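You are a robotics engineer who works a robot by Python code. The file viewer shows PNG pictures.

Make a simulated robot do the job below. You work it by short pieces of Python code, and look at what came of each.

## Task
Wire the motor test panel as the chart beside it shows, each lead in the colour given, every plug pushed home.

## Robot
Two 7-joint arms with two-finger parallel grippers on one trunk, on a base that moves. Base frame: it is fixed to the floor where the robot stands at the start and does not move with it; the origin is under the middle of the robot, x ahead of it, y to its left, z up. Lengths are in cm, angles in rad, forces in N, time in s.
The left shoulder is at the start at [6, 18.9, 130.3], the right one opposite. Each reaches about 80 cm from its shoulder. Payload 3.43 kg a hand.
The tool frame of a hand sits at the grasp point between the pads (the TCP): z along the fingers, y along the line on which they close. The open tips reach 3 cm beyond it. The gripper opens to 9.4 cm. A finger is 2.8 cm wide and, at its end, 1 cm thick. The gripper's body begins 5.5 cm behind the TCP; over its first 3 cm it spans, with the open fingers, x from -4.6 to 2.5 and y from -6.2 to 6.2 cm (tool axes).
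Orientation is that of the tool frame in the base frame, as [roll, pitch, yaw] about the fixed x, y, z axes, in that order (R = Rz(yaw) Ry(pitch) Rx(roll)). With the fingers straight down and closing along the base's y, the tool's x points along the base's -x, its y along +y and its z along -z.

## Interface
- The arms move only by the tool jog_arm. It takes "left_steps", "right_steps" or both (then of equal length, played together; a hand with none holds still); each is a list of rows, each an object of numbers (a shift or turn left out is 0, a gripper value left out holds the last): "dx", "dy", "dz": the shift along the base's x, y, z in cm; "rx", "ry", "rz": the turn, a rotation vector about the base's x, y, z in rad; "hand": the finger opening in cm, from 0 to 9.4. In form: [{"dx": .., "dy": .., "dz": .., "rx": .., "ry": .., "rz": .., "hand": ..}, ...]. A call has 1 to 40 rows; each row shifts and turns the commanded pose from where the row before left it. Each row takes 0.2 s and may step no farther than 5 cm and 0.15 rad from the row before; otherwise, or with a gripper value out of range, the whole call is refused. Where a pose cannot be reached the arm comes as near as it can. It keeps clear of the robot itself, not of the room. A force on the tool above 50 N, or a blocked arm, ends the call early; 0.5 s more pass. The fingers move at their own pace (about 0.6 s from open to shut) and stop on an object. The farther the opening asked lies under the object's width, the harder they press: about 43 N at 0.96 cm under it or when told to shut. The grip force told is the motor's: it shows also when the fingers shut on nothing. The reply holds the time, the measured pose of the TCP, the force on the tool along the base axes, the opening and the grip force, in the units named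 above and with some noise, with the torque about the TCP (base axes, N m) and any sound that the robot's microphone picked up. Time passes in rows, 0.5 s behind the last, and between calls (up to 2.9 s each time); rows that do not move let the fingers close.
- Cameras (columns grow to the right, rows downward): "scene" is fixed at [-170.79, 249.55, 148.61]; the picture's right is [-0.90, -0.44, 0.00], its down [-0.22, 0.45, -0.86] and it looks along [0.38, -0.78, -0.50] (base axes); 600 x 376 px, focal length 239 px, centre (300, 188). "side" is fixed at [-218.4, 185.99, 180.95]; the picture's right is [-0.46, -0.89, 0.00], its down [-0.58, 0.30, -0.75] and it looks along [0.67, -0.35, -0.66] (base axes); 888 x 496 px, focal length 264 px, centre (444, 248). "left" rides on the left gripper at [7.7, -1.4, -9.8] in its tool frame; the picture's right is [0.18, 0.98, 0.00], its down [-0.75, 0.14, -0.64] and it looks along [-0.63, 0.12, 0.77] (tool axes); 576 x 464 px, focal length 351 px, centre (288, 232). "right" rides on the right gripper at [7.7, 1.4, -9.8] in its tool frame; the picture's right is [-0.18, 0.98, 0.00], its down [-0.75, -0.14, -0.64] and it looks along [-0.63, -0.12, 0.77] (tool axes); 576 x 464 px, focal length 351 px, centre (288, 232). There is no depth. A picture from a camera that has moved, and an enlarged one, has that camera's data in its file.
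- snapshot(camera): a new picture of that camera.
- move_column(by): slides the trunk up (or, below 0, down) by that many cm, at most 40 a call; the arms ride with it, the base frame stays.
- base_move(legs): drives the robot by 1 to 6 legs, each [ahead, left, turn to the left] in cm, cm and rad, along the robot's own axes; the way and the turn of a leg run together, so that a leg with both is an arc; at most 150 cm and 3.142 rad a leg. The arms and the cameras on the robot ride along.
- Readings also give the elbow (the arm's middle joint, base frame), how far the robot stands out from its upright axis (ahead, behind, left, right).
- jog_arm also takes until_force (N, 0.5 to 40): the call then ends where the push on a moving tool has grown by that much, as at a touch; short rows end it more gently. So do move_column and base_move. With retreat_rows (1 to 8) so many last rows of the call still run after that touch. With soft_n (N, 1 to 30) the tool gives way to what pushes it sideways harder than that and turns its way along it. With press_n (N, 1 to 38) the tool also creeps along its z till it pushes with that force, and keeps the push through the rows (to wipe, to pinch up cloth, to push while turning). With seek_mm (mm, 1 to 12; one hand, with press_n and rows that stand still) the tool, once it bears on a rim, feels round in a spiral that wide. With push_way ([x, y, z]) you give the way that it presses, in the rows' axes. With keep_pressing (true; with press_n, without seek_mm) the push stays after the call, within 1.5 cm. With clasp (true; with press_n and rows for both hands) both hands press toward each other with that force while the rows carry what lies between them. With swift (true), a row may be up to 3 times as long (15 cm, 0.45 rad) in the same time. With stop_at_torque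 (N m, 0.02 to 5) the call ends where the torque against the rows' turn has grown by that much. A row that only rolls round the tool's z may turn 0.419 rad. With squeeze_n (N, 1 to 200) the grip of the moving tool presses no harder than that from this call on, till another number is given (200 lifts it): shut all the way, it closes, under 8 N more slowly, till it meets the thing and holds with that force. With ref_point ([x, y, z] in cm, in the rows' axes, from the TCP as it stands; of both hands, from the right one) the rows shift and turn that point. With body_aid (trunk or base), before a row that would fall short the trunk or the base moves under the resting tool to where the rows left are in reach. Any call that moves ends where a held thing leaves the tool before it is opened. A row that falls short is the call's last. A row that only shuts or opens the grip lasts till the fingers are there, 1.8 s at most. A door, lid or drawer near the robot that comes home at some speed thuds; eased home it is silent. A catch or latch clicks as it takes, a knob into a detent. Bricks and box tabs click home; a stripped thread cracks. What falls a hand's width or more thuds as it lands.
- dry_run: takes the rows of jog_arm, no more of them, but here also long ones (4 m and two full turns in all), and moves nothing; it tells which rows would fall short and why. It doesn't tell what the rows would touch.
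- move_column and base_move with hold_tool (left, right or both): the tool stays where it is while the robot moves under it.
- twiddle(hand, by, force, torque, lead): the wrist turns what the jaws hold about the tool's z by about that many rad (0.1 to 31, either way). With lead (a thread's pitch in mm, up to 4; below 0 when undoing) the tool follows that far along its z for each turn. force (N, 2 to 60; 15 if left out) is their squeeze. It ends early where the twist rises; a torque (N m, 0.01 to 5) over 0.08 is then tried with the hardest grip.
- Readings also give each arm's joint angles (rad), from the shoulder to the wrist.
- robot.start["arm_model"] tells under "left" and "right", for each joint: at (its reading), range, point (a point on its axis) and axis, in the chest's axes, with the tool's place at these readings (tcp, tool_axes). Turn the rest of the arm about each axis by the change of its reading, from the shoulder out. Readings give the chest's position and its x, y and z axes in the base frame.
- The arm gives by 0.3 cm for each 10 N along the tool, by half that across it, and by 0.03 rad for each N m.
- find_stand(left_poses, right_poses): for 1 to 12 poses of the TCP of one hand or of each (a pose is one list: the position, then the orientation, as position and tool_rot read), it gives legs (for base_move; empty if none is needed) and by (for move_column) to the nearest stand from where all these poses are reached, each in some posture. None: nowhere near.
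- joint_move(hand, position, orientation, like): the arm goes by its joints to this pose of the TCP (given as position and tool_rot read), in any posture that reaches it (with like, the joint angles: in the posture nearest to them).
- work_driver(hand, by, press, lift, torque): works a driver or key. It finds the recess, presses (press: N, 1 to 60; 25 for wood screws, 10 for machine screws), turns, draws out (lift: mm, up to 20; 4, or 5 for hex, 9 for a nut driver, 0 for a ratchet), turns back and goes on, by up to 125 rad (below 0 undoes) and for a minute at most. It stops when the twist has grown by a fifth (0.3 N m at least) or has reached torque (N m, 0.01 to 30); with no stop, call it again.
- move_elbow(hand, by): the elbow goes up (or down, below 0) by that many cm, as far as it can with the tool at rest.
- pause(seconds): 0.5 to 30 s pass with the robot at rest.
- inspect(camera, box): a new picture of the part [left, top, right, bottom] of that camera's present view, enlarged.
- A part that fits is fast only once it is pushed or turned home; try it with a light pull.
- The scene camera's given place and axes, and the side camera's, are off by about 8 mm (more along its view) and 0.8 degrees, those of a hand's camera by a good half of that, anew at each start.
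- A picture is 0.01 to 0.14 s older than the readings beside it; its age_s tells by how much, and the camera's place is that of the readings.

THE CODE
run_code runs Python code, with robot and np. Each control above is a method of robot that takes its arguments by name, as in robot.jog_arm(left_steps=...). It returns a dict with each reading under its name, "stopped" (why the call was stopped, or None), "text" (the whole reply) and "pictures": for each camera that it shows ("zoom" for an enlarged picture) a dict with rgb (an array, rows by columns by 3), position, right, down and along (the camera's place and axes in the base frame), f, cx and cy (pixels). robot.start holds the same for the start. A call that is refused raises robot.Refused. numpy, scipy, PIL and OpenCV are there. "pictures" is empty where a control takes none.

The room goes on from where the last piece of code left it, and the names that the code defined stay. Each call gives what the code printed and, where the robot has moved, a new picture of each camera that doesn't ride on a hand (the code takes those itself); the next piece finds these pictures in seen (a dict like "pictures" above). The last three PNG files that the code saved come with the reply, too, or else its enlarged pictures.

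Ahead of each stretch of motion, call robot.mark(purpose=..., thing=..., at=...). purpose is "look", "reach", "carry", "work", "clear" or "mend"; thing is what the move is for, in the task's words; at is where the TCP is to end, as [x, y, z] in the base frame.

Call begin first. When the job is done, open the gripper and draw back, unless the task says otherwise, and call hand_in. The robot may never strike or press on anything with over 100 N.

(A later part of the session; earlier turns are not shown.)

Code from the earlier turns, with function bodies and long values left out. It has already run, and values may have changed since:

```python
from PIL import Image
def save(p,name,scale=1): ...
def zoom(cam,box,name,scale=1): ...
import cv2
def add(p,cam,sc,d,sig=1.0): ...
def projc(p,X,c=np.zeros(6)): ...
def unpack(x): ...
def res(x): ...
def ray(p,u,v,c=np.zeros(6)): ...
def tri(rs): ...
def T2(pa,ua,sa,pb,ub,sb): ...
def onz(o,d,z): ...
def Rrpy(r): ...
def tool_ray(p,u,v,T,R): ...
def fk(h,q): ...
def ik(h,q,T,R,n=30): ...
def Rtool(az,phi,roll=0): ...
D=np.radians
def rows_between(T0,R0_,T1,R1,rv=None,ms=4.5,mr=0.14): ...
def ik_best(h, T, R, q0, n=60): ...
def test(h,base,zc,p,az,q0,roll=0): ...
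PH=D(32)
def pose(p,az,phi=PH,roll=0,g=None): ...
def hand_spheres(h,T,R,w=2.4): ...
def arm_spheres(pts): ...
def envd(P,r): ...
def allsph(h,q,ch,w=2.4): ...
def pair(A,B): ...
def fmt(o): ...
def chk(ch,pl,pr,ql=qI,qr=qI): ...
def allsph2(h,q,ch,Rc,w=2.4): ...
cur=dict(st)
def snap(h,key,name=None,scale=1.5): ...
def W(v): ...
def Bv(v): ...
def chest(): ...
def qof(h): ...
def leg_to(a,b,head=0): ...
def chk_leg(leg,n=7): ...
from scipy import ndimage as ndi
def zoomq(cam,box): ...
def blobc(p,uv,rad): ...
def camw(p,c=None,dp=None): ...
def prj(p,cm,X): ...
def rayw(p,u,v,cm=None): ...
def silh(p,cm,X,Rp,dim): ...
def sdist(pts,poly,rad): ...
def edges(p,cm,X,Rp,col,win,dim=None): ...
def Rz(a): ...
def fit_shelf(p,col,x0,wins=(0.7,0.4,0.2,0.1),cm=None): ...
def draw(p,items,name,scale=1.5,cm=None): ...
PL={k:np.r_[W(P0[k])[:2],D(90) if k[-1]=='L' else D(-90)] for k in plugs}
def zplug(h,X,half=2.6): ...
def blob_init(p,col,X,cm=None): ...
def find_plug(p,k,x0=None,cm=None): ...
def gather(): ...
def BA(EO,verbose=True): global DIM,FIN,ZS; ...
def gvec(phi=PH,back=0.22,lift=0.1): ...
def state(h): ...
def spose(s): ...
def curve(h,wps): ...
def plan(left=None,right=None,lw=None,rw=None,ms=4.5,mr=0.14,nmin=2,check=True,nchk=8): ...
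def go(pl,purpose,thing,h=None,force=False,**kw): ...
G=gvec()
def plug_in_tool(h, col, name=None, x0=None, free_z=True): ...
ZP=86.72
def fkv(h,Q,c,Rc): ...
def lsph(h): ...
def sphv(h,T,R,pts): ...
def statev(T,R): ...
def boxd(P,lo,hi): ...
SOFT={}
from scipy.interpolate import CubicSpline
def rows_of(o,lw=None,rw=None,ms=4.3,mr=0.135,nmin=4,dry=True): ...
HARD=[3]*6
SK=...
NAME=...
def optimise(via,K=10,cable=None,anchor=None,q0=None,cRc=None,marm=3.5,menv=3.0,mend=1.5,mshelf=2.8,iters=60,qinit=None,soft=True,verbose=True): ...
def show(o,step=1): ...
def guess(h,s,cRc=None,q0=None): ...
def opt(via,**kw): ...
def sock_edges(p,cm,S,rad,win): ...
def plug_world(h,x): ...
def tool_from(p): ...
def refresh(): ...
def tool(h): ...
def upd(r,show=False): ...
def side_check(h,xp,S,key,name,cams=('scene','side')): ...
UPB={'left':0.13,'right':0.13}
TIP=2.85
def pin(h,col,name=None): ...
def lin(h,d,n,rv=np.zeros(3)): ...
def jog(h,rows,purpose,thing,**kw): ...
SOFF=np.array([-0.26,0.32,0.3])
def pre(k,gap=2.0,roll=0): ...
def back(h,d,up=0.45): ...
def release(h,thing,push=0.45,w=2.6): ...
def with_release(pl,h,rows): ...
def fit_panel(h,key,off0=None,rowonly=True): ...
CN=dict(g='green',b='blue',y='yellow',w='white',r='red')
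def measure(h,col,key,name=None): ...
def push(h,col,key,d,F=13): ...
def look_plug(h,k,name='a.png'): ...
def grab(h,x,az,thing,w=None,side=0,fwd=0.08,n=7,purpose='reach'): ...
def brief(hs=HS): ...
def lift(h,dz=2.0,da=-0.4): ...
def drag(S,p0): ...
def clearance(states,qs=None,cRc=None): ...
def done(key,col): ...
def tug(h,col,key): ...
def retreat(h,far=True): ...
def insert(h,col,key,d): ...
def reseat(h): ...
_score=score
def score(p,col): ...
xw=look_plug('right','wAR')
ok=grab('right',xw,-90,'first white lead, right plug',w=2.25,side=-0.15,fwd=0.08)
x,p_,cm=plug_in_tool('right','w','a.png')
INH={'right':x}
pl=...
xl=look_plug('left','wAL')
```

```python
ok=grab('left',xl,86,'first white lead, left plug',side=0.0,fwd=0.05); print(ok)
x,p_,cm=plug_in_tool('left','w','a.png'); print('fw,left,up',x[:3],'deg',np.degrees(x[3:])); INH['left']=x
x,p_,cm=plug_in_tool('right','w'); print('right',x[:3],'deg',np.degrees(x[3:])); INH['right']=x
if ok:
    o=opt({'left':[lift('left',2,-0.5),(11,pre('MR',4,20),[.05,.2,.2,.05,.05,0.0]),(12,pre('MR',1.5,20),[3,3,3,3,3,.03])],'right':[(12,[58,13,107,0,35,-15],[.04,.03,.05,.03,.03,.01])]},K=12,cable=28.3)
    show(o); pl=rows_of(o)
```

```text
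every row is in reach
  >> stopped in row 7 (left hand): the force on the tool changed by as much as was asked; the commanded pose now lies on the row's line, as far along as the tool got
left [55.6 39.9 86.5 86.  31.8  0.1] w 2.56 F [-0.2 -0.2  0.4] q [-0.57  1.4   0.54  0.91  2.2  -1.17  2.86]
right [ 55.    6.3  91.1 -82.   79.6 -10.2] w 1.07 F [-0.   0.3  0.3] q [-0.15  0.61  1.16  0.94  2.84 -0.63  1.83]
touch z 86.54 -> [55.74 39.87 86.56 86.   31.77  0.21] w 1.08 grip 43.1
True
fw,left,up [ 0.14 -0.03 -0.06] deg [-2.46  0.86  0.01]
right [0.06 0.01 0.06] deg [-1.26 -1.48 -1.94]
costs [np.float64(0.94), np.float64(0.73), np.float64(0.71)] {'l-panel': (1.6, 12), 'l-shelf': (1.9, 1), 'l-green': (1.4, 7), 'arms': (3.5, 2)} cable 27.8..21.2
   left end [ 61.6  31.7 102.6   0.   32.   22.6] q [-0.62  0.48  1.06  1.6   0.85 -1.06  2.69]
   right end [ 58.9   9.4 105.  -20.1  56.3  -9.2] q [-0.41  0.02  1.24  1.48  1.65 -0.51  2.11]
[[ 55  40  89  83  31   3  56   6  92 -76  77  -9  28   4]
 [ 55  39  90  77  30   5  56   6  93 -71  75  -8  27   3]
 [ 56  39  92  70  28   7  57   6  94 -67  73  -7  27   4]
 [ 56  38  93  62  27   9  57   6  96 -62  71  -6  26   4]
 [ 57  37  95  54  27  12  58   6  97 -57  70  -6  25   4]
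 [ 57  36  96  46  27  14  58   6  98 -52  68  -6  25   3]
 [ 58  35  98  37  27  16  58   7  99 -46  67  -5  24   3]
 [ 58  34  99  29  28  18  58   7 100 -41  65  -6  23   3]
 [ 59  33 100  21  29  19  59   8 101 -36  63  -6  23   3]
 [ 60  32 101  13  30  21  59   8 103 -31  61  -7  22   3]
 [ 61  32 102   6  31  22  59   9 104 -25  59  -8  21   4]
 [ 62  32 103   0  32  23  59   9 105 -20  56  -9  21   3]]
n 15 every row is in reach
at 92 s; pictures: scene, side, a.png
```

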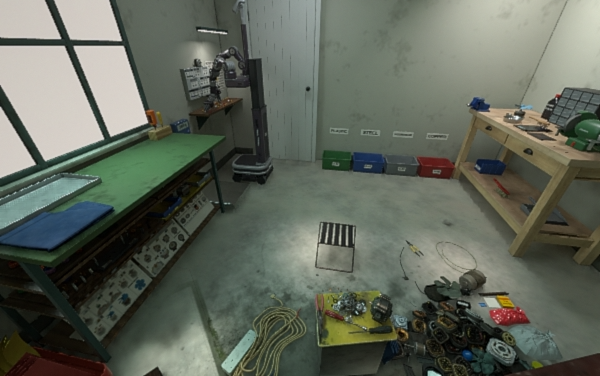

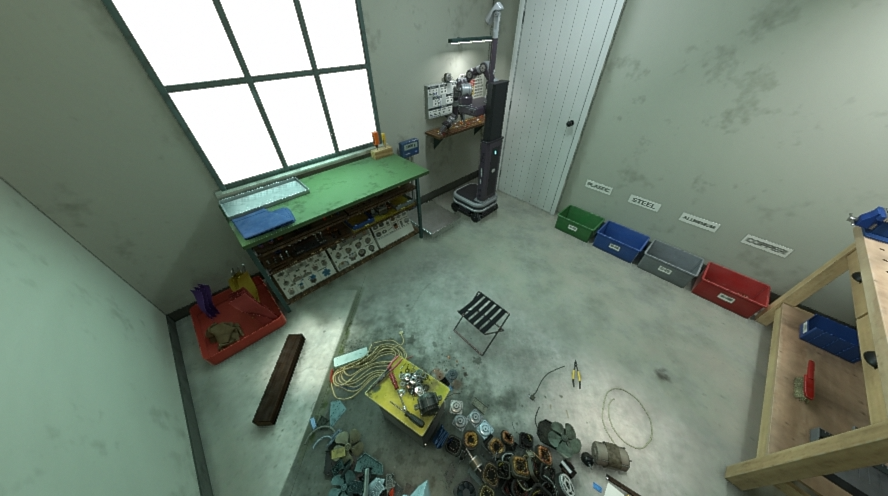

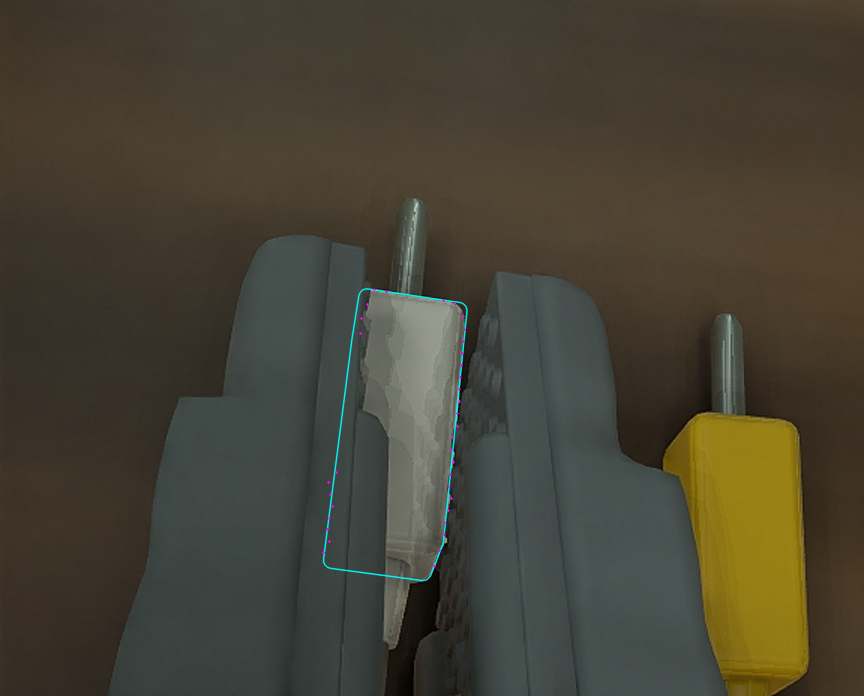

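```python
go(pl,'carry','first white lead to MOTOR RUN','left')
RP=0.163
def pin(h,col,name=None,x0=None):
    if col=='w' or x0 is not None: x=np.array(INH[h] if x0 is None else x0,float); x[1]=0; x[3:]=0; x[2]=0
    else: x,_,_=plug_in_tool(h,col)
    p=zoomq(h,[240,115,340,196] if h=='left' else [230,112,330,193]); T,R=tool(h); cm=camw(p); X,Rp=plug_world(h,x); tip0=X+Rp[:,0]*TIP
    a=ndi.gaussian_filter(np.log(p['rgb'].astype(float)+10),(1.0,1.0,0)); gy,gx=np.gradient(a,axis=(0,1))
    (t,r_),z=prj(p,cm,np.array([tip0,X+Rp[:,0]*1.75])); ppc=p['f']/z[0]; u=(t-r_)/np.linalg.norm(t-r_); n=np.array([-u[1],u[0]]); rad=RP*ppc; L=np.linalg.norm(t-r_)
    def gs(P_,N): return np.sqrt(np.abs(np.mean([ndi.map_coordinates(gx[...,c],[P_[:,1]-.5,P_[:,0]-.5],order=1)*N[:,0]+ndi.map_coordinates(gy[...,c],[P_[:,1]-.5,P_[:,0]-.5],order=1)*N[:,1] for c in range(3)],0))).mean()
    ss=np.linspace(0.3*ppc,L,16); lat=np.arange(-0.2,0.201,0.005)
    def side(l): 
        c_=t-ss[:,None]*u+(l*ppc*(1-ss/(2.9*ppc)))[:,None]*n; return gs(np.vstack([c_+rad*n,c_-rad*n]),np.tile(n,(32,1)))
    sc=np.array([side(l) for l in lat])*(1-(lat/0.6)**2); l=lat[sc.argmax()]
    th=np.linspace(-0.9,0.9,11); N=np.cos(th)[:,None]*u+np.sin(th)[:,None]*n; ax=np.arange(-0.16,0.161,0.005); rr=0.115*ppc
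    sc2=np.array([gs(t+l*ppc*n+(k*ppc-rr)*u+rr*N,N) for k in ax])*(1-(ax/0.4)**2); k=ax[sc2.argmax()]
    uv=t+l*ppc*n+k*ppc*u; o,d=rayw(p,*uv,cm); upv=R@Rtool(0,PH).T[:,2]; P0_=T+R@G+upv*UPB[h]; tip=o+d*((P0_-o)@upv)/(d@upv)
    print('pin shift from body fit: lat %.2f ax %.2f'%(l,k),'contrast %.2f %.2f'%(sc.max()/np.median(sc),sc2.max()/np.median(sc2)))
    if name:
        im=p['rgb'].astype(np.uint8).copy(); cv2.drawMarker(im,tuple(int(v) for v in uv),(255,0,255),cv2.MARKER_CROSS,14,1)
        for sg in(1,-1): cv2.line(im,tuple(int(v) for v in uv-0.3*ppc*u+sg*rad*n),tuple(int(v) for v in r_+l*ppc*n*(1-L/2.9/ppc)+sg*rad*n),(0,255,255),1)
        Image.fromarray(im).save(name)
    return tip,x
S,tip,xp,d=measure('left','w','MR','a.png'); zoom('scene',[176,60,226,112],'b.png',1.5)
```

```text
left [ 61.9  31.7 102.8   0.3  32.1  22.3] w 1.08 F [-0.4 -0.2  0.5] q [-0.62  0.55  0.94  1.68  0.84 -1.07  2.71]
right [ 59.    9.5 105.1 -20.   56.1  -9.4] w 1.07 F [ 0.7  0.1 -0.9] q [-0.41 -0.17  1.54  1.24  1.89 -0.54  1.84]
panel off [-0.24  0.28  0.4 ] sd [0.01 0.   0.01] rot [-0.08 -0.07  0.13] [('MR', 40, 0.003), ('MS', 40, 0.004)]
pin shift from body fit: lat -0.09 ax -0.04 contrast 3.27 4.05
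in hand [0.14 0.   0.  ] [0. 0. 0.] socket-tip [ 1.32 -0.1  -0.09]
b.png 7.23 times; it has an f, cx and cy of its own (376, 600, 3) 1729.5 1015.8 925.5
at 95 s; pictures: scene, side, a.png, b.png
```

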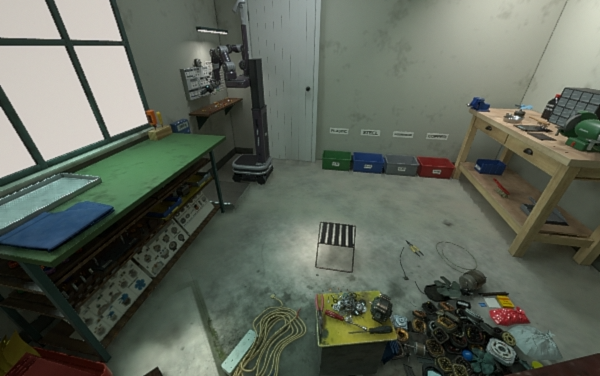

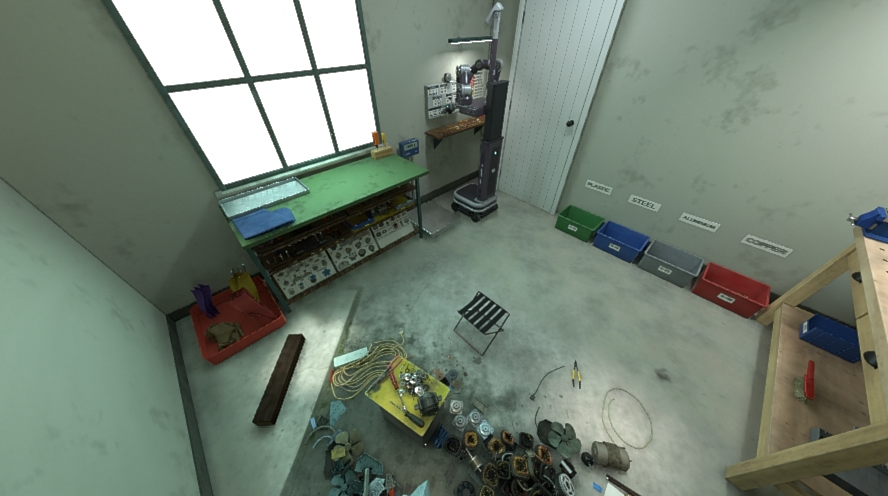

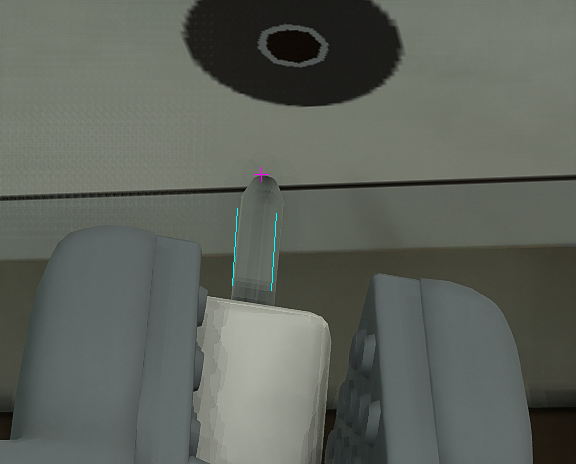

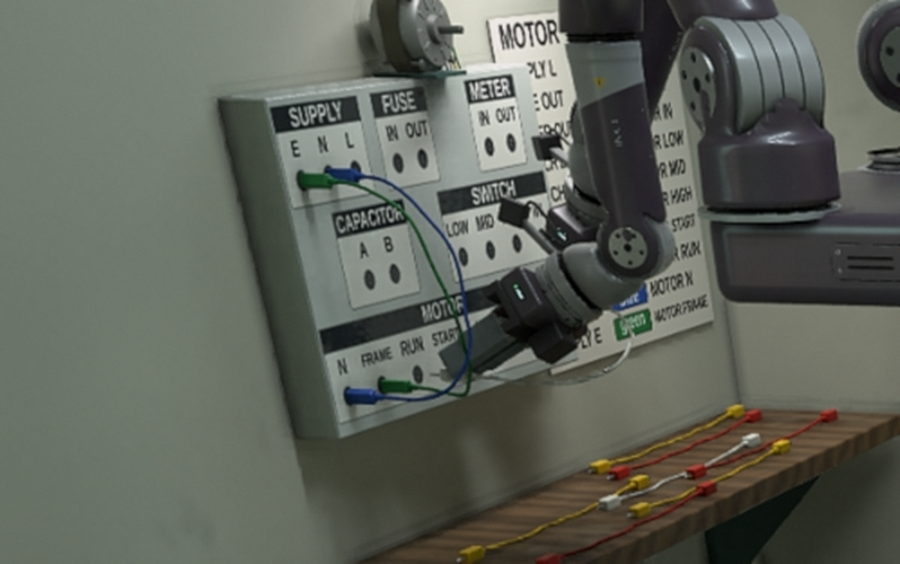

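```python
RP=0.175
ok=insert('left','w','MR',d)
def anch(key): return SK[key]+SOFF-[5.4,0,0]
if ok:
    o=opt({'left':retreat('left',False)+[(3,[55,32,106.5,0,42,20],[.2,.2,.3,.01,.01,.01]),(14,[49,50,108,20,50,20],[.04,.03,.02,.01,.01,.01])],
       'right':[(3,state('right'),[.1,.1,.1,.02,.02,.02]),(13,pre('CB',4.0,5),[.1,.2,.2,.05,.05,0]),(14,pre('CB',1.5,5),[3,3,3,3,3,.03])]},K=14,cable=24,anchor=('right',anch('MR')))
    show(o); pl=rows_of(o)
zoom('left',[240,110,340,191],'b.png',0.7)
```

```text
>> heard: snap
  >> stopped in row 17 (left hand): the force on the tool changed by as much as was asked; the commanded pose now lies on the row's line, as far along as the tool got
left [ 64.55  31.61 102.71  -0.02  32.3   22.32] w 1.07 F [-1.8 -1.3  1.9] M [-0.01 -0.01 -0.05]
went in 1.33 snap True
left [ 64.67  31.68 102.64  -0.14  32.17  22.37] w 1.07 F [ 5.4 -1.8 -0.9] M [-0.03 -0.04 -0.14]
pull 5.4
costs [np.float64(1.26), np.float64(1.24), np.float64(1.24)] {'l-panel': (0.8, 1), 'l-pMR': (0.8, 1), 'l-green': (0.7, 9), 'l-chest': (2.5, 13), 'r-panel': (1.6, 14), 'r-green': (0.9, 14), 'arms': (3.5, 1)} cable 21.6..10.0
   left end [ 48.4  44.  107.6  -4.3  55.1  12. ] q [-0.09 -0.12  0.99  2.32  0.28 -0.68  2.81]
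   right end [ 61.6  32.2 112.3   0.   32.    8.5] q [-0.87 -0.03  1.41  1.18  1.22 -0.7   2.67]
[[ 62  31 104   0  31  22  59  10 105 -19  57  -8  22   3]
 [ 59  31 105  -1  33  21  59  10 105 -18  56  -7  21   4]
 [ 56  32 106  -2  36  20  59  11 105 -18  56  -6  21   5]
 [ 54  33 107  -3  40  19  59  12 106 -16  54  -5  19   5]
 [ 52  33 107  -4  44  18  59  14 106 -15  53  -4  18   5]
 [ 51  34 107  -5  48  17  59  17 107 -13  51  -2  16   5]
 [ 50  35 107  -6  51  16  59  19 108 -11  49   0  14   5]
 [ 49  36 107  -7  53  14  59  21 109  -9  47   1  13   4]
 [ 49  38 107  -7  55  13  60  24 109  -7  45   3  12   4]
 [ 48  39 107  -7  56  13  60  26 110  -5  43   5  11   4]
 [ 48  40 107  -6  56  12  60  28 111  -3  40   6  11   4]
 [ 48  42 107  -6  56  12  60  30 112  -1  38   8  10   3]
 [ 48  43 108  -5  55  12  61  32 112   0  35   8  10   3]
 [ 48  44 108  -4  55  12  62  32 112   0  32   9  10   4]]
n 10 every row is in reach
b.png 5.73 times; it has an f, cx and cy of its own (464, 576, 3) 2011.2 276.5 698.9
at 100 s; pictures: scene, side, b.png
```

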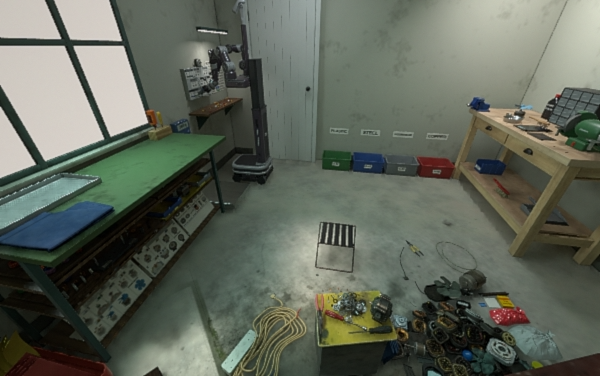

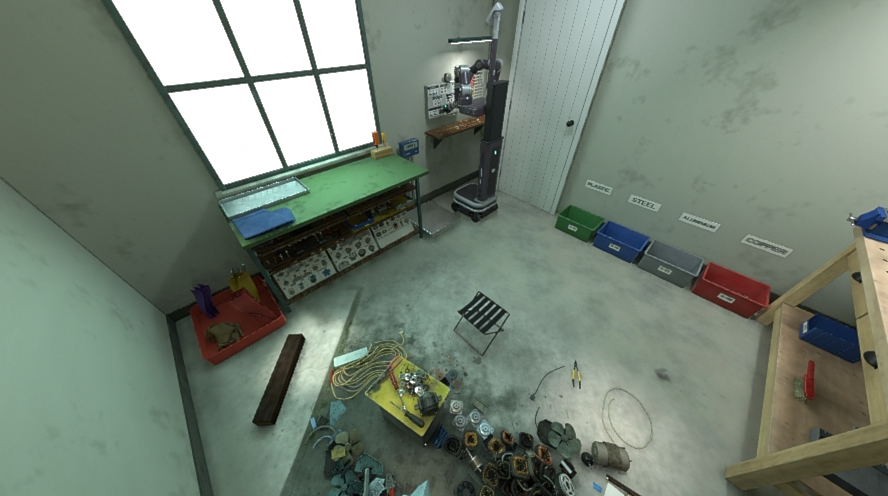

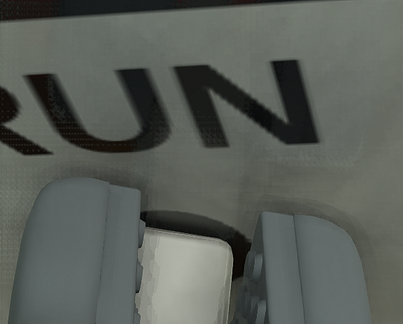

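```python
pl=with_release(rows_of(o,ms=3.5),'left',release('left','white plug in MOTOR RUN',reseat('left')))
go(pl,'carry','white plug to CAPACITOR B','right')
snap('right','R15','r.png',1.0); S,tip,xp,d=measure('right','w','CB','a.png'); zoom('scene',[176,60,226,112],'b.png',1.5)
```

```text
n 12 every row is in reach
left [ 48.4  44.  107.5  -4.3  55.1  12.2] w 2.57 F [0.7 0.1 0.2] q [-0.1  -0.12  1.    2.29  0.31 -0.67  2.79]
right [ 61.6  32.1 112.4   0.1  31.8   8.6] w 1.07 F [-0.9 -0.2 -0.5] q [-0.87 -0.17  1.68  0.93  1.36 -0.66  2.48]
panel off [-0.1   0.24  0.37] sd [0.02 0.01 0.02] rot [-0.04  0.03 -0.02] [('CA', 40, 0.004), ('CB', 40, 0.004)]
pin shift from body fit: lat 0.02 ax 0.16 contrast 5.95 5.22
in hand [0.06 0.   0.  ] [0. 0. 0.] socket-tip [ 1.56  0.02 -0.16]
b.png 7.23 times; it has an f, cx and cy of its own (376, 600, 3) 1729.5 1015.8 925.5
at 104 s; pictures: scene, side, r.png, a.png, b.png
```

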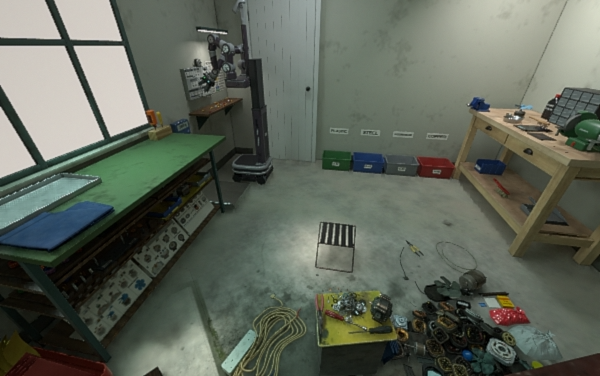

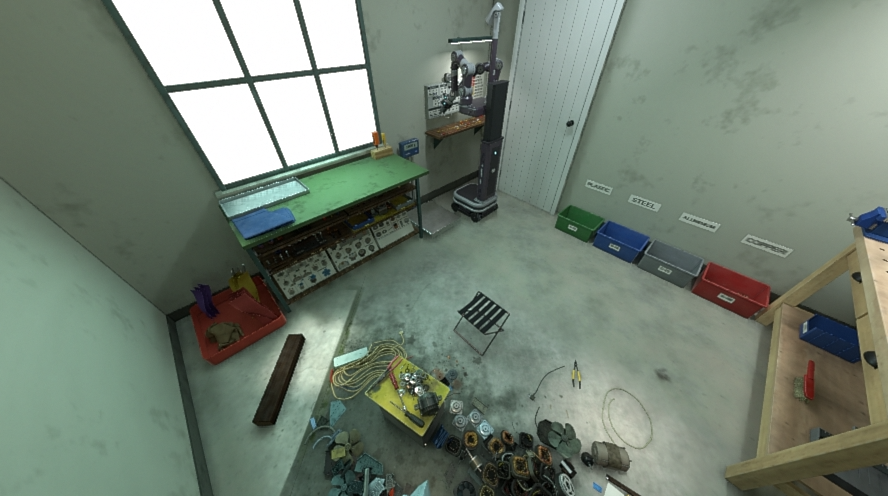

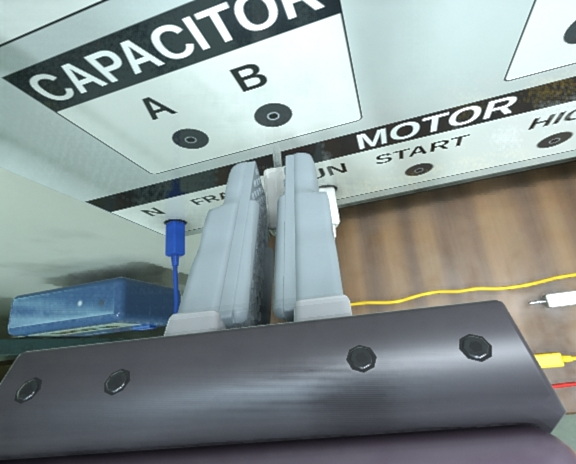

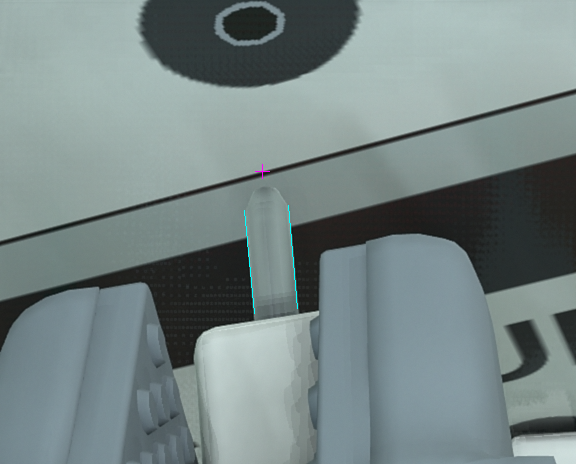

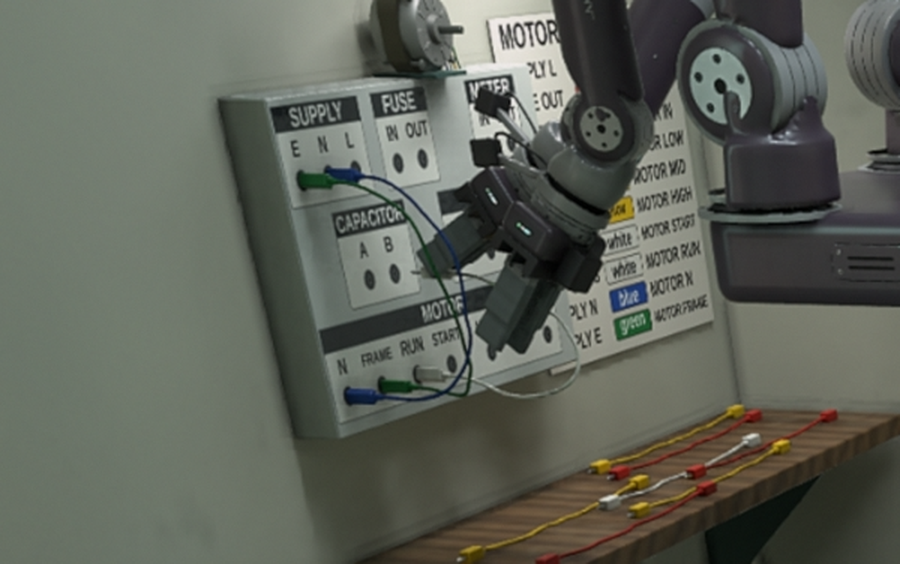

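```python
d[0]+=0.14
ok=insert('right','w','CB',d)
zs1=zoom('scene',[176,60,226,116],'b.png',2); zs2=zoom('side',[420,76,490,132],'c.png',1.5)
```

```text
>> heard: snap
  >> stopped in row 18 (right hand): the force on the tool changed by as much as was asked; the commanded pose now lies on the row's line, as far along as the tool got
right [ 64.65  32.21 112.16   0.28  32.07   8.3 ] w 1.07 F [-4.5 -0.6 -0.2] M [-0.05  0.15  0.02]
went in 1.31 snap True
right [ 64.65  32.21 112.16   0.1   32.21   8.34] w 1.07 F [ 0.4 -1.1 -4.8] M [-0.01  0.15 -0.05]
pull 0.4
b.png 6.71 times; it has an f, cx and cy of its own (376, 600, 3) 1606.0 964.7 859.4
c.png 8.86 times; it has an f, cx and cy of its own (496, 888, 3) 2339.4 346.6 1523.4
at 109 s; pictures: scene, side, b.png, c.png
```

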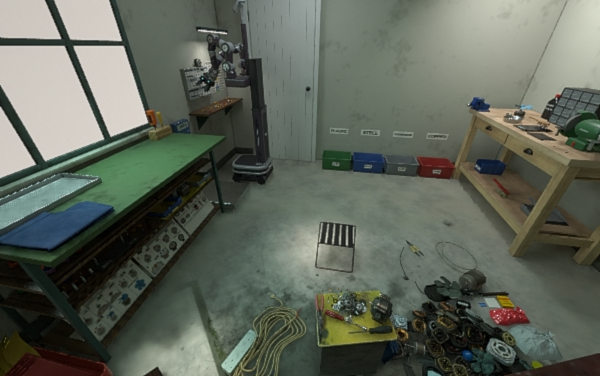

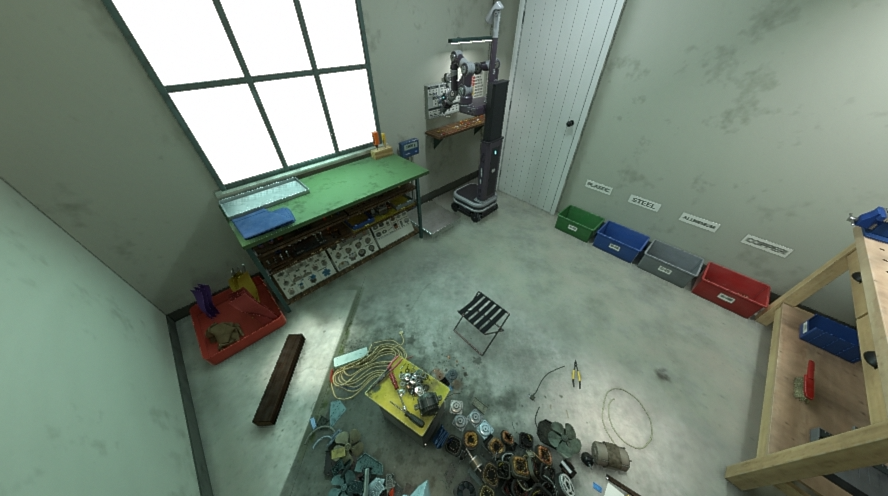

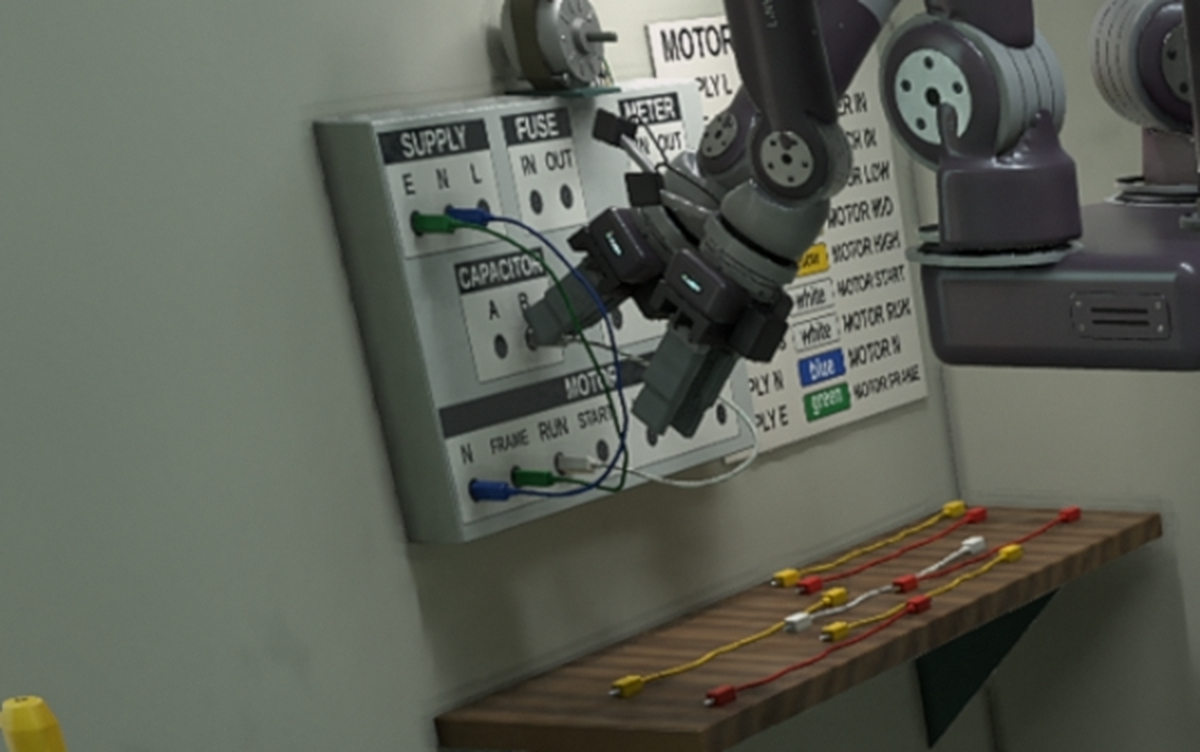

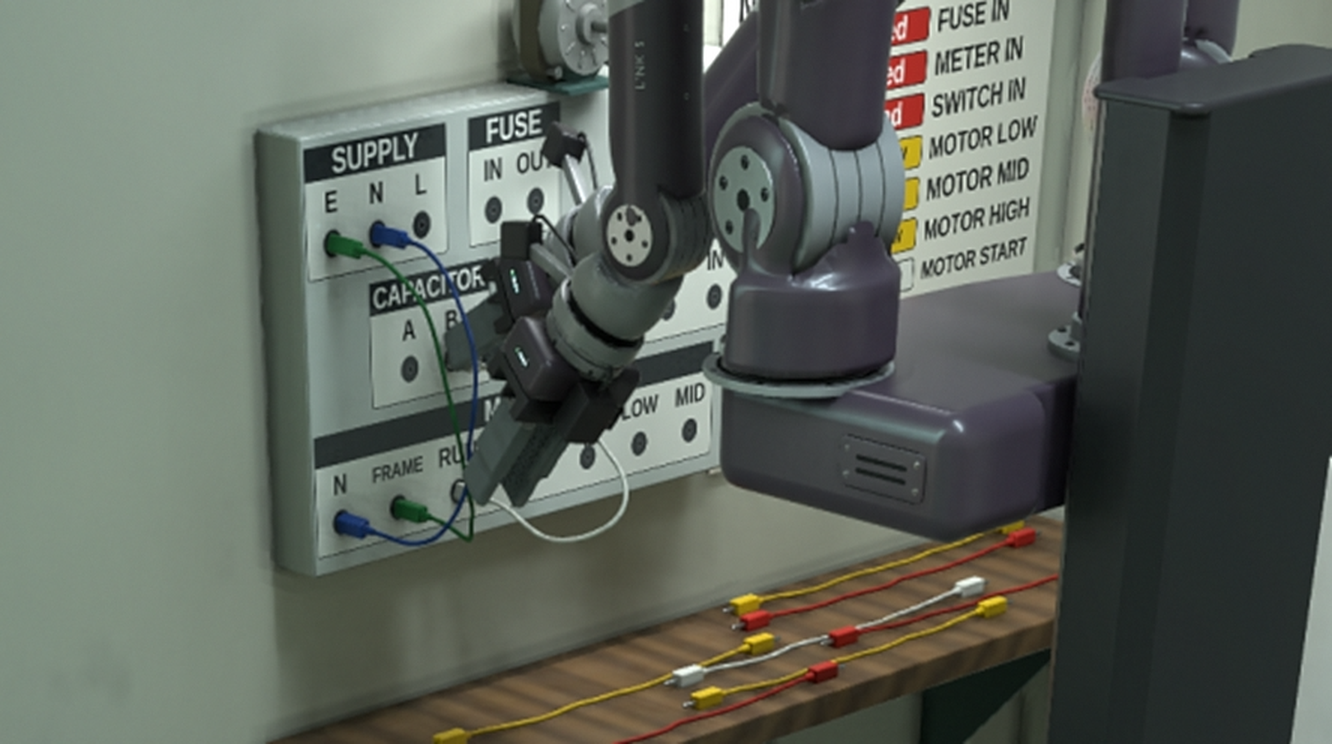

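```python
def tug(h,col,key):
    F=max(0,-W(cur[h+'_ft_force'])[0]); n=int(np.ceil((F/20+0.6)/0.08))
    r=jog(h,lin(h,[-0.08*n,0,0],n),'work','light pull on the %s plug in %s'%(CN[col],NAME[key]),until_force=F+3)
    held=bool(r['stopped']); print('held',held); return held
def insert(h,col,key,d):
    ok,tr=push(h,col,key,d)
    if not(ok and tr>1.15): print('NOT HOME'); return False
    if not tug(h,col,key): return False
    done(key,col); return True
print(tug('right','w','CB'))
for a_,b_ in(((757,440),(627,490)),((690,486),(560,541)),((730,403),(605,448)),((625,425),(473,420)),((622,487),(472,538))): print(T2(zs2,b_,1.5,zs1,a_,2))
```

```text
>> stopped in row 3 (right hand): the force on the tool changed by as much as was asked; the commanded pose now lies on the row's line, as far along as the tool got
right [ 64.78  32.25 112.2    0.03  31.99   8.43] w 1.07 F [ 2.2 -0.1 -1. ] M [-0.03  0.02 -0.05]
held True
True
(array([ 50.23,  28.22, 104.58]), array([0.36, 0.36]))
(array([ 55.34,  30.68, 100.83]), array([0.1, 0.1]))
(array([ 51.22,  29.7 , 107.62]), array([0.37, 0.37]))
(array([ 56.58,  37.94, 108.47]), array([1.95, 1.95]))
(array([ 56.43,  39.06, 102.24]), array([0.06, 0.06]))
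at 110 s; pictures: scene, side
```

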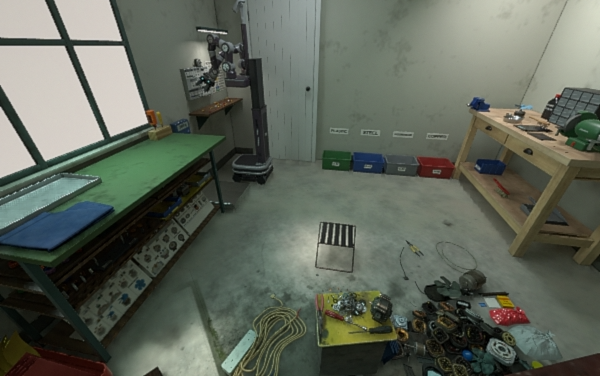

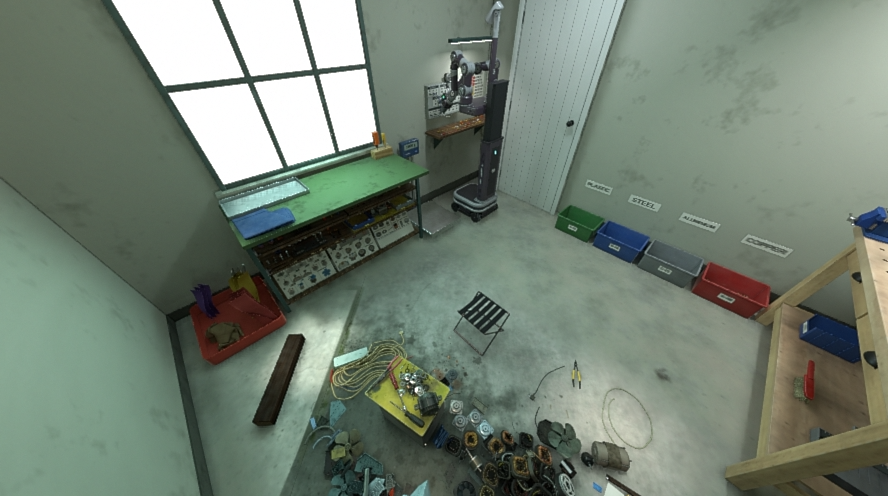

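```python
SOFT['white1']=([50,28,100.5],[66,32.5,112.5]); SOFT['green']=([52.5,38,101.5],[66,45.5,122.5])
xy_=PL['yAR']
o=opt({'right':retreat('right',False)+[(14,[xy_[0]-0.5,xy_[1]+0.7,ZP+2.6,-84,32,0],HARD)]},K=14,mshelf=2.4)
show(o); pl=rows_of(o,ms=3.8)
```

```text
costs [np.float64(1.57), np.float64(1.57), np.float64(1.57)] {'r-panel': (0.7, 1), 'r-shelf': (2.6, 14), 'r-pCB': (0.9, 1), 'r-green': (1.4, 1), 'r-white1': (0.5, 12), 'arms': (3.5, 2)} 
   right end [ 58.9   3.5  89.3 -84.   32.    0. ] q [-0.46  1.25  0.73  0.83  2.09 -1.16  2.8 ]
[[ 62  32 114   0  30   9   4]
 [ 60  32 115   0  31  10   3]
 [ 58  30 115  -5  33  11   4]
 [ 58  27 113 -10  36  11   5]
 [ 58  24 112 -17  39  10   6]
 [ 58  22 110 -24  41   9   7]
 [ 58  19 107 -32  43   8   9]
 [ 58  16 105 -39  44   6   9]
 [ 59  14 103 -46  45   4   9]
 [ 59  11 100 -53  45   3  10]
 [ 59   9  97 -61  43   1  11]
 [ 59   7  95 -69  40   0  13]
 [ 59   5  92 -76  36   0  14]
 [ 59   3  89 -84  32   0  15]]
n 16 every row is in reach
at 110 s; pictures: scene, side
```

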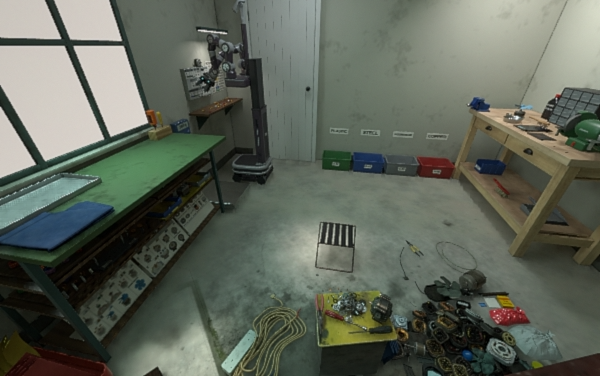

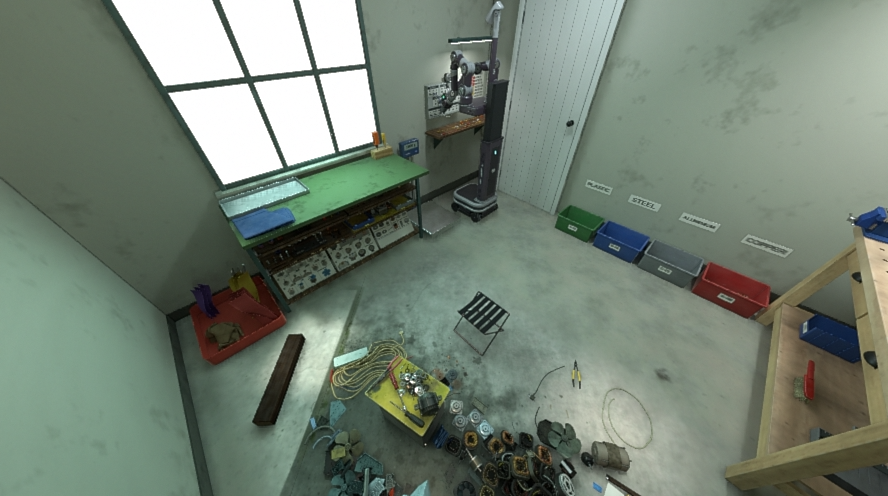

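```python
pl=with_release(pl,'right',release('right','white plug in CAPACITOR B',reseat('right')))
go(pl,'reach','first yellow lead, right plug','right')
xy_=look_plug('right','yAR'); snap('right','R16','r.png',1.2); zoom('scene',[176,60,226,116],'b.png',1.5)
```

```text
left [ 48.5  44.  107.5  -4.4  55.2  12.2] w 2.57 F [-0.3 -0.  -1.1] q [-0.11 -0.1   1.04  2.26  0.3  -0.69  2.81]
right [ 58.9   3.4  89.4 -84.   32.1   0.1] w 2.55 F [-0.3  0.8 -0.5] q [-0.46  1.2   0.96  0.55  2.13 -1.2   2.71]
yAR [59.33  2.95] -90.3 52 0.006
b.png 6.71 times; it has an f, cx and cy of its own (376, 600, 3) 1606.0 964.7 859.4
at 115 s; pictures: scene, side, a.png, r.png, b.png
```

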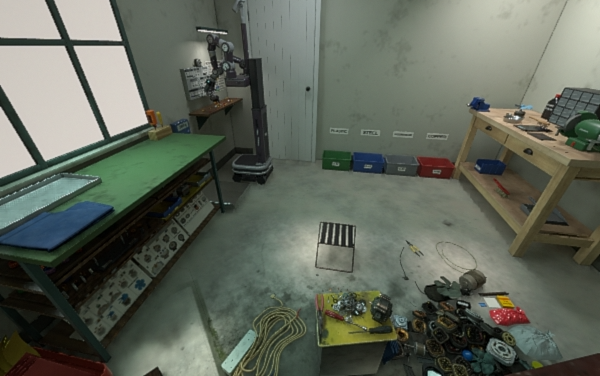

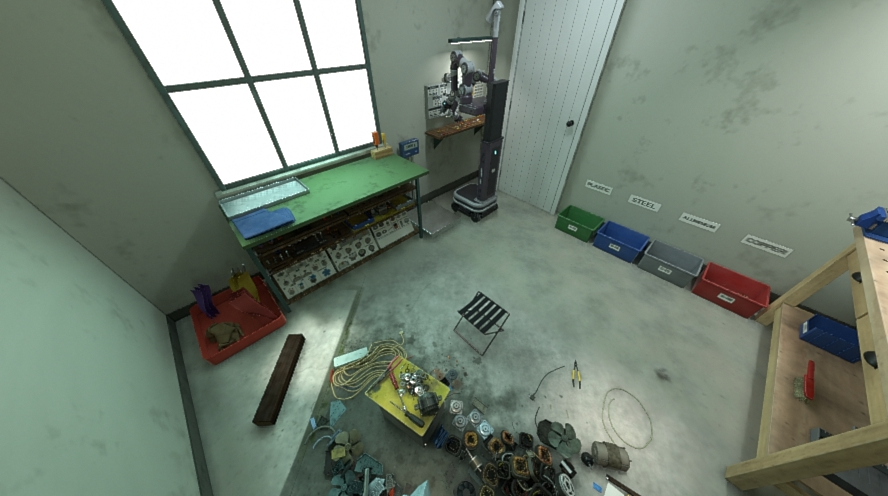

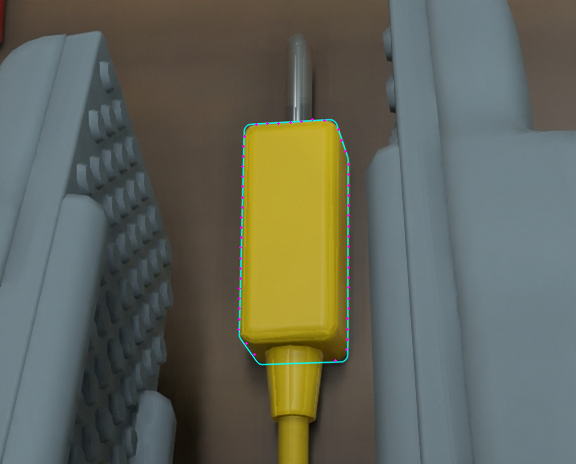

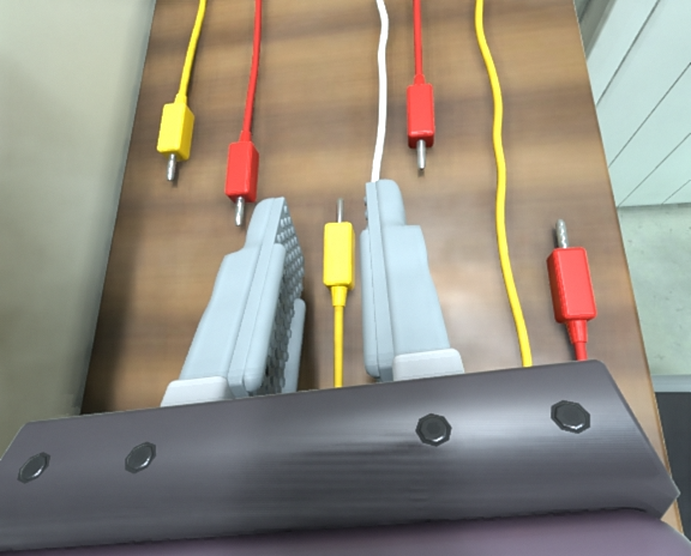

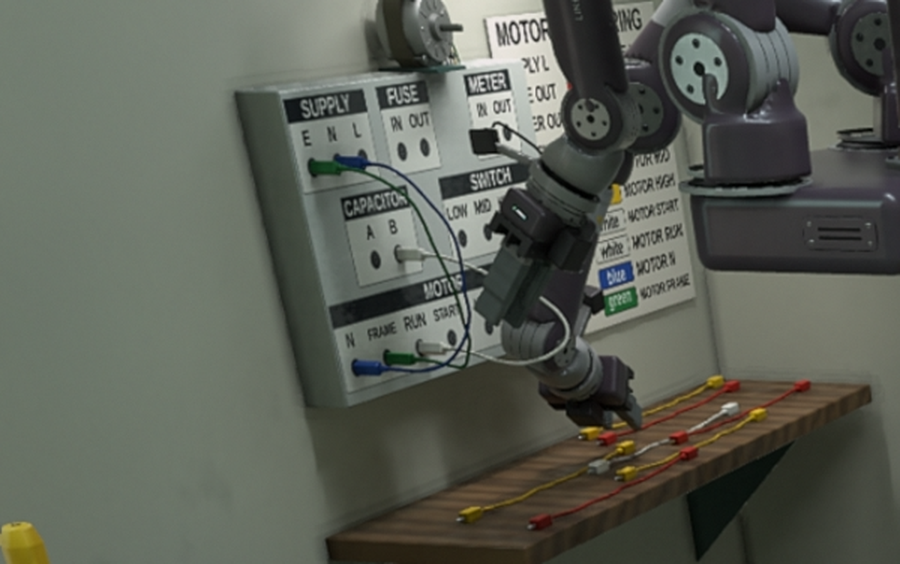

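```python
ok=grab('right',xy_,-88,'first yellow lead, right plug',w=2.2,side=0.22,fwd=0.08); print(ok)
x,p_,cm=plug_in_tool('right','y','a.png'); print('fw,left,up',x[:3],'deg',np.degrees(x[3:]))
def drag(S,p0,Lc=28.3):
    x=np.array(p0[:2],float)-4*np.array([np.cos(p0[2]),np.sin(p0[2])]); cs=CubicSpline(np.linspace(0,1,len(S)),S)
    for s in cs(np.linspace(0,1,100)):
        T,R=spose(s); r=T+R@(G+Rtool(0,PH).T@[-4.0,0,0]); Lh=np.sqrt(Lc**2-(r[2]-86.5)**2); v=x-r[:2]
        if np.linalg.norm(v)>Lh: x=r[:2]+v/np.linalg.norm(v)*Lh
    v/=np.linalg.norm(v); return np.r_[x+4*v,np.arctan2(v[1],v[0])]
if ok:
    o=opt({'right':[lift('right'),(14,[54,-5,92,-86,79,-8],[.2,.3,.3,.05,.05,.03])],'left':[(14,[56.5,26,90.3,78,32,0],[1,1,1,.3,.3,.3])]},K=14)
    show(o); pl=rows_of(o,lw=(0.5,3.0)); xd=drag(o['S']['right'],PL['yAL']); print(xd,np.degrees(xd[2]))
    clearance({'left':[xd[0],xd[1],ZP,np.degrees(xd[2])-4,32,0],'right':o['S']['right'][-1]},o['q'])
```

```text
every row is in reach
  >> stopped in row 7 (right hand): the force on the tool changed by as much as was asked; the commanded pose now lies on the row's line, as far along as the tool got
left [ 48.5  44.  107.4  -4.4  55.3  12.2] w 2.57 F [-1.1  0.6  0.5] q [-0.11 -0.1   1.04  2.26  0.3  -0.69  2.81]
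right [ 59.8   2.8  86.7 -87.9  31.6   0.1] w 2.17 F [-0.6 -0.7  0.2] q [-0.43  1.41  0.79  0.44  2.18 -1.26  2.67]
touch z 86.65 -> [ 59.62   2.98  86.76 -87.99  31.53   0.18] w 1.09 grip 42.9
True
fw,left,up [ 0.02  0.01 -0.02] deg [-0.36  0.19  1.08]
costs [np.float64(1.0), np.float64(0.85), np.float64(0.85)] {'l-green': (1.0, 3), 'l-white1': (0.7, 7), 'r-shelf': (2.0, 1), 'r-white1': (1.4, 1), 'arms': (3.4, 14)} 
   right end [ 54.1  -5.4  92.  -80.2  82.9 -11.1] q [ 0.2   0.8   0.71  1.35  2.7  -0.45  1.61]
   left end [56.5 26.  90.3 77.1 33.2 -0.4] q [-0.84  1.46  0.46  0.64  2.36 -1.37  2.67]
[[ 49  43 106   0  55  14  59   3  89 -87  32   0  14]
 [ 49  42 104   4  53  16  58   3  90 -87  34  -2  13]
 [ 49  41 103   9  52  17  58   2  91 -87  37  -3  10]
 [ 49  39 101  14  49  18  58   2  91 -87  41  -5   8]
 [ 49  38 100  20  46  19  57   1  91 -86  45  -6   6]
 [ 49  37  98  25  43  19  57   0  91 -86  49  -8   6]
 [ 49  36  97  31  39  17  56   0  91 -86  54  -9   5]
 [ 50  34  96  38  36  15  56  -1  91 -85  58 -10   6]
 [ 50  33  95  44  33  12  56  -2  92 -84  63 -11   7]
 [ 51  31  94  51  32  10  55  -3  92 -83  67 -11   8]
 [ 53  30  93  57  31   7  55  -3  92 -82  71 -12   8]
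 [ 54  29  92  64  31   4  55  -4  92 -82  76 -12   6]
 [ 55  27  91  71  32   2  54  -5  92 -81  79 -12   4]
 [ 56  26  90  77  33   0  54  -5  92 -80  83 -11   3]]
n 14 every row is in reach
[58.81 27.83  1.42] 81.50486565281737
   left [-0.77  1.76  0.16  0.62  2.32 -1.39  2.62] 0.0 {'shelf': 0.0}
   right [ 0.19  1.11  0.11  1.76  2.59 -0.36  1.74] 0.0 {}
   arms 4.8
at 118 s; pictures: scene, side, a.png
```

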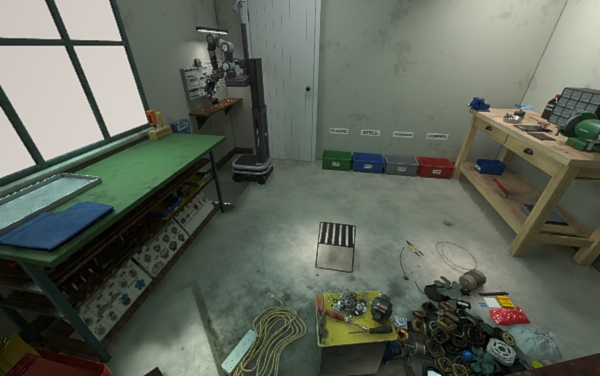

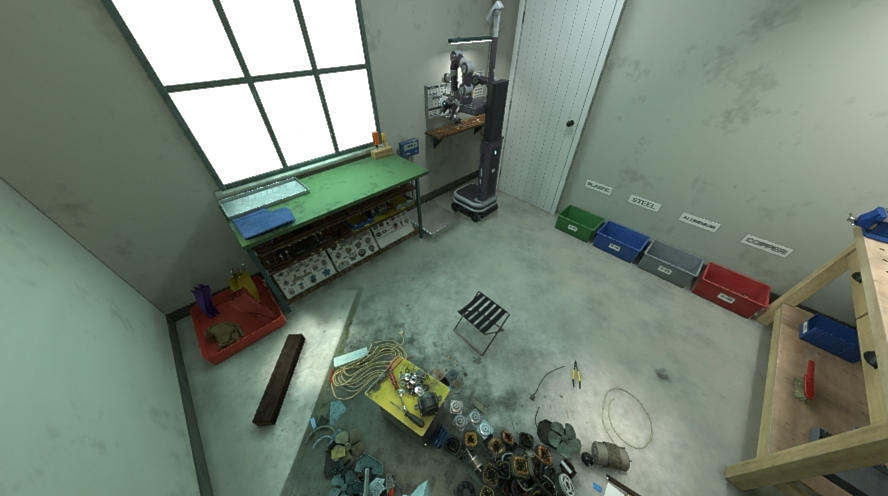

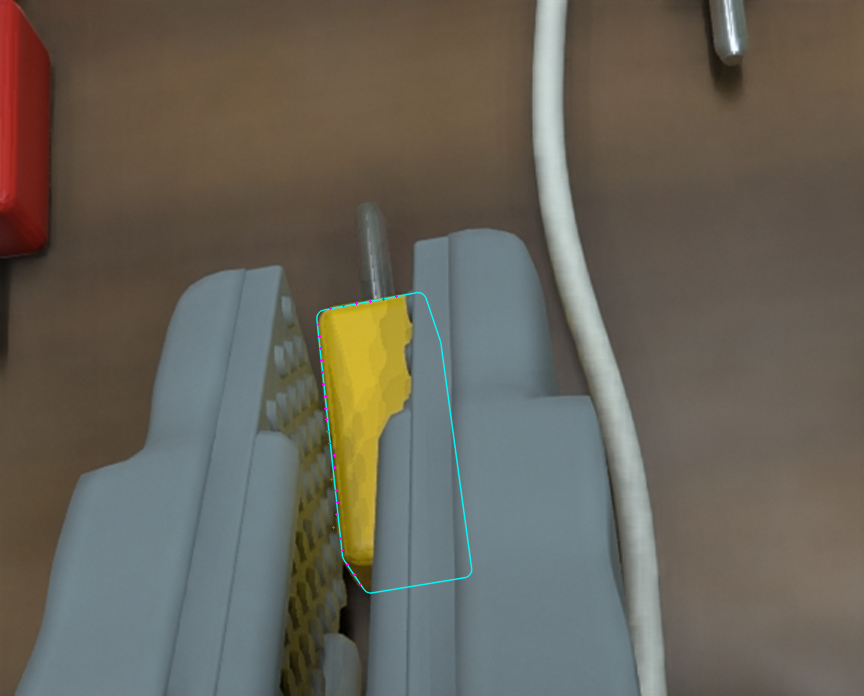

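```python
go(pl,'reach','first yellow lead, left plug','left'); PL['yAL']=xd-[0.7,0,0]
snap('left','L17','l.png',1.2); zoom('scene',[186,76,236,120],'b.png',1.5)
xl=look_plug('left','yAL')
```

```text
left [56.3 26.  90.4 77.4 33.1 -0.1] w 2.99 F [-0.3  0.4  0.3] q [-0.84  1.45  0.42  0.72  2.36 -1.35  2.69]
right [ 54.2  -5.7  92.  -80.4  83.1 -11.2] w 1.06 F [-0.3 -0.1 -0.8] q [ 0.2   0.66  0.99  1.13  2.78 -0.53  1.53]
b.png 8.54 times; it has an f, cx and cy of its own (376, 600, 3) 2043.9 1060.5 957.1
yAL [58.3  27.23] 81.7 46 0.006
at 122 s; pictures: scene, side, l.png, b.png, a.png
```

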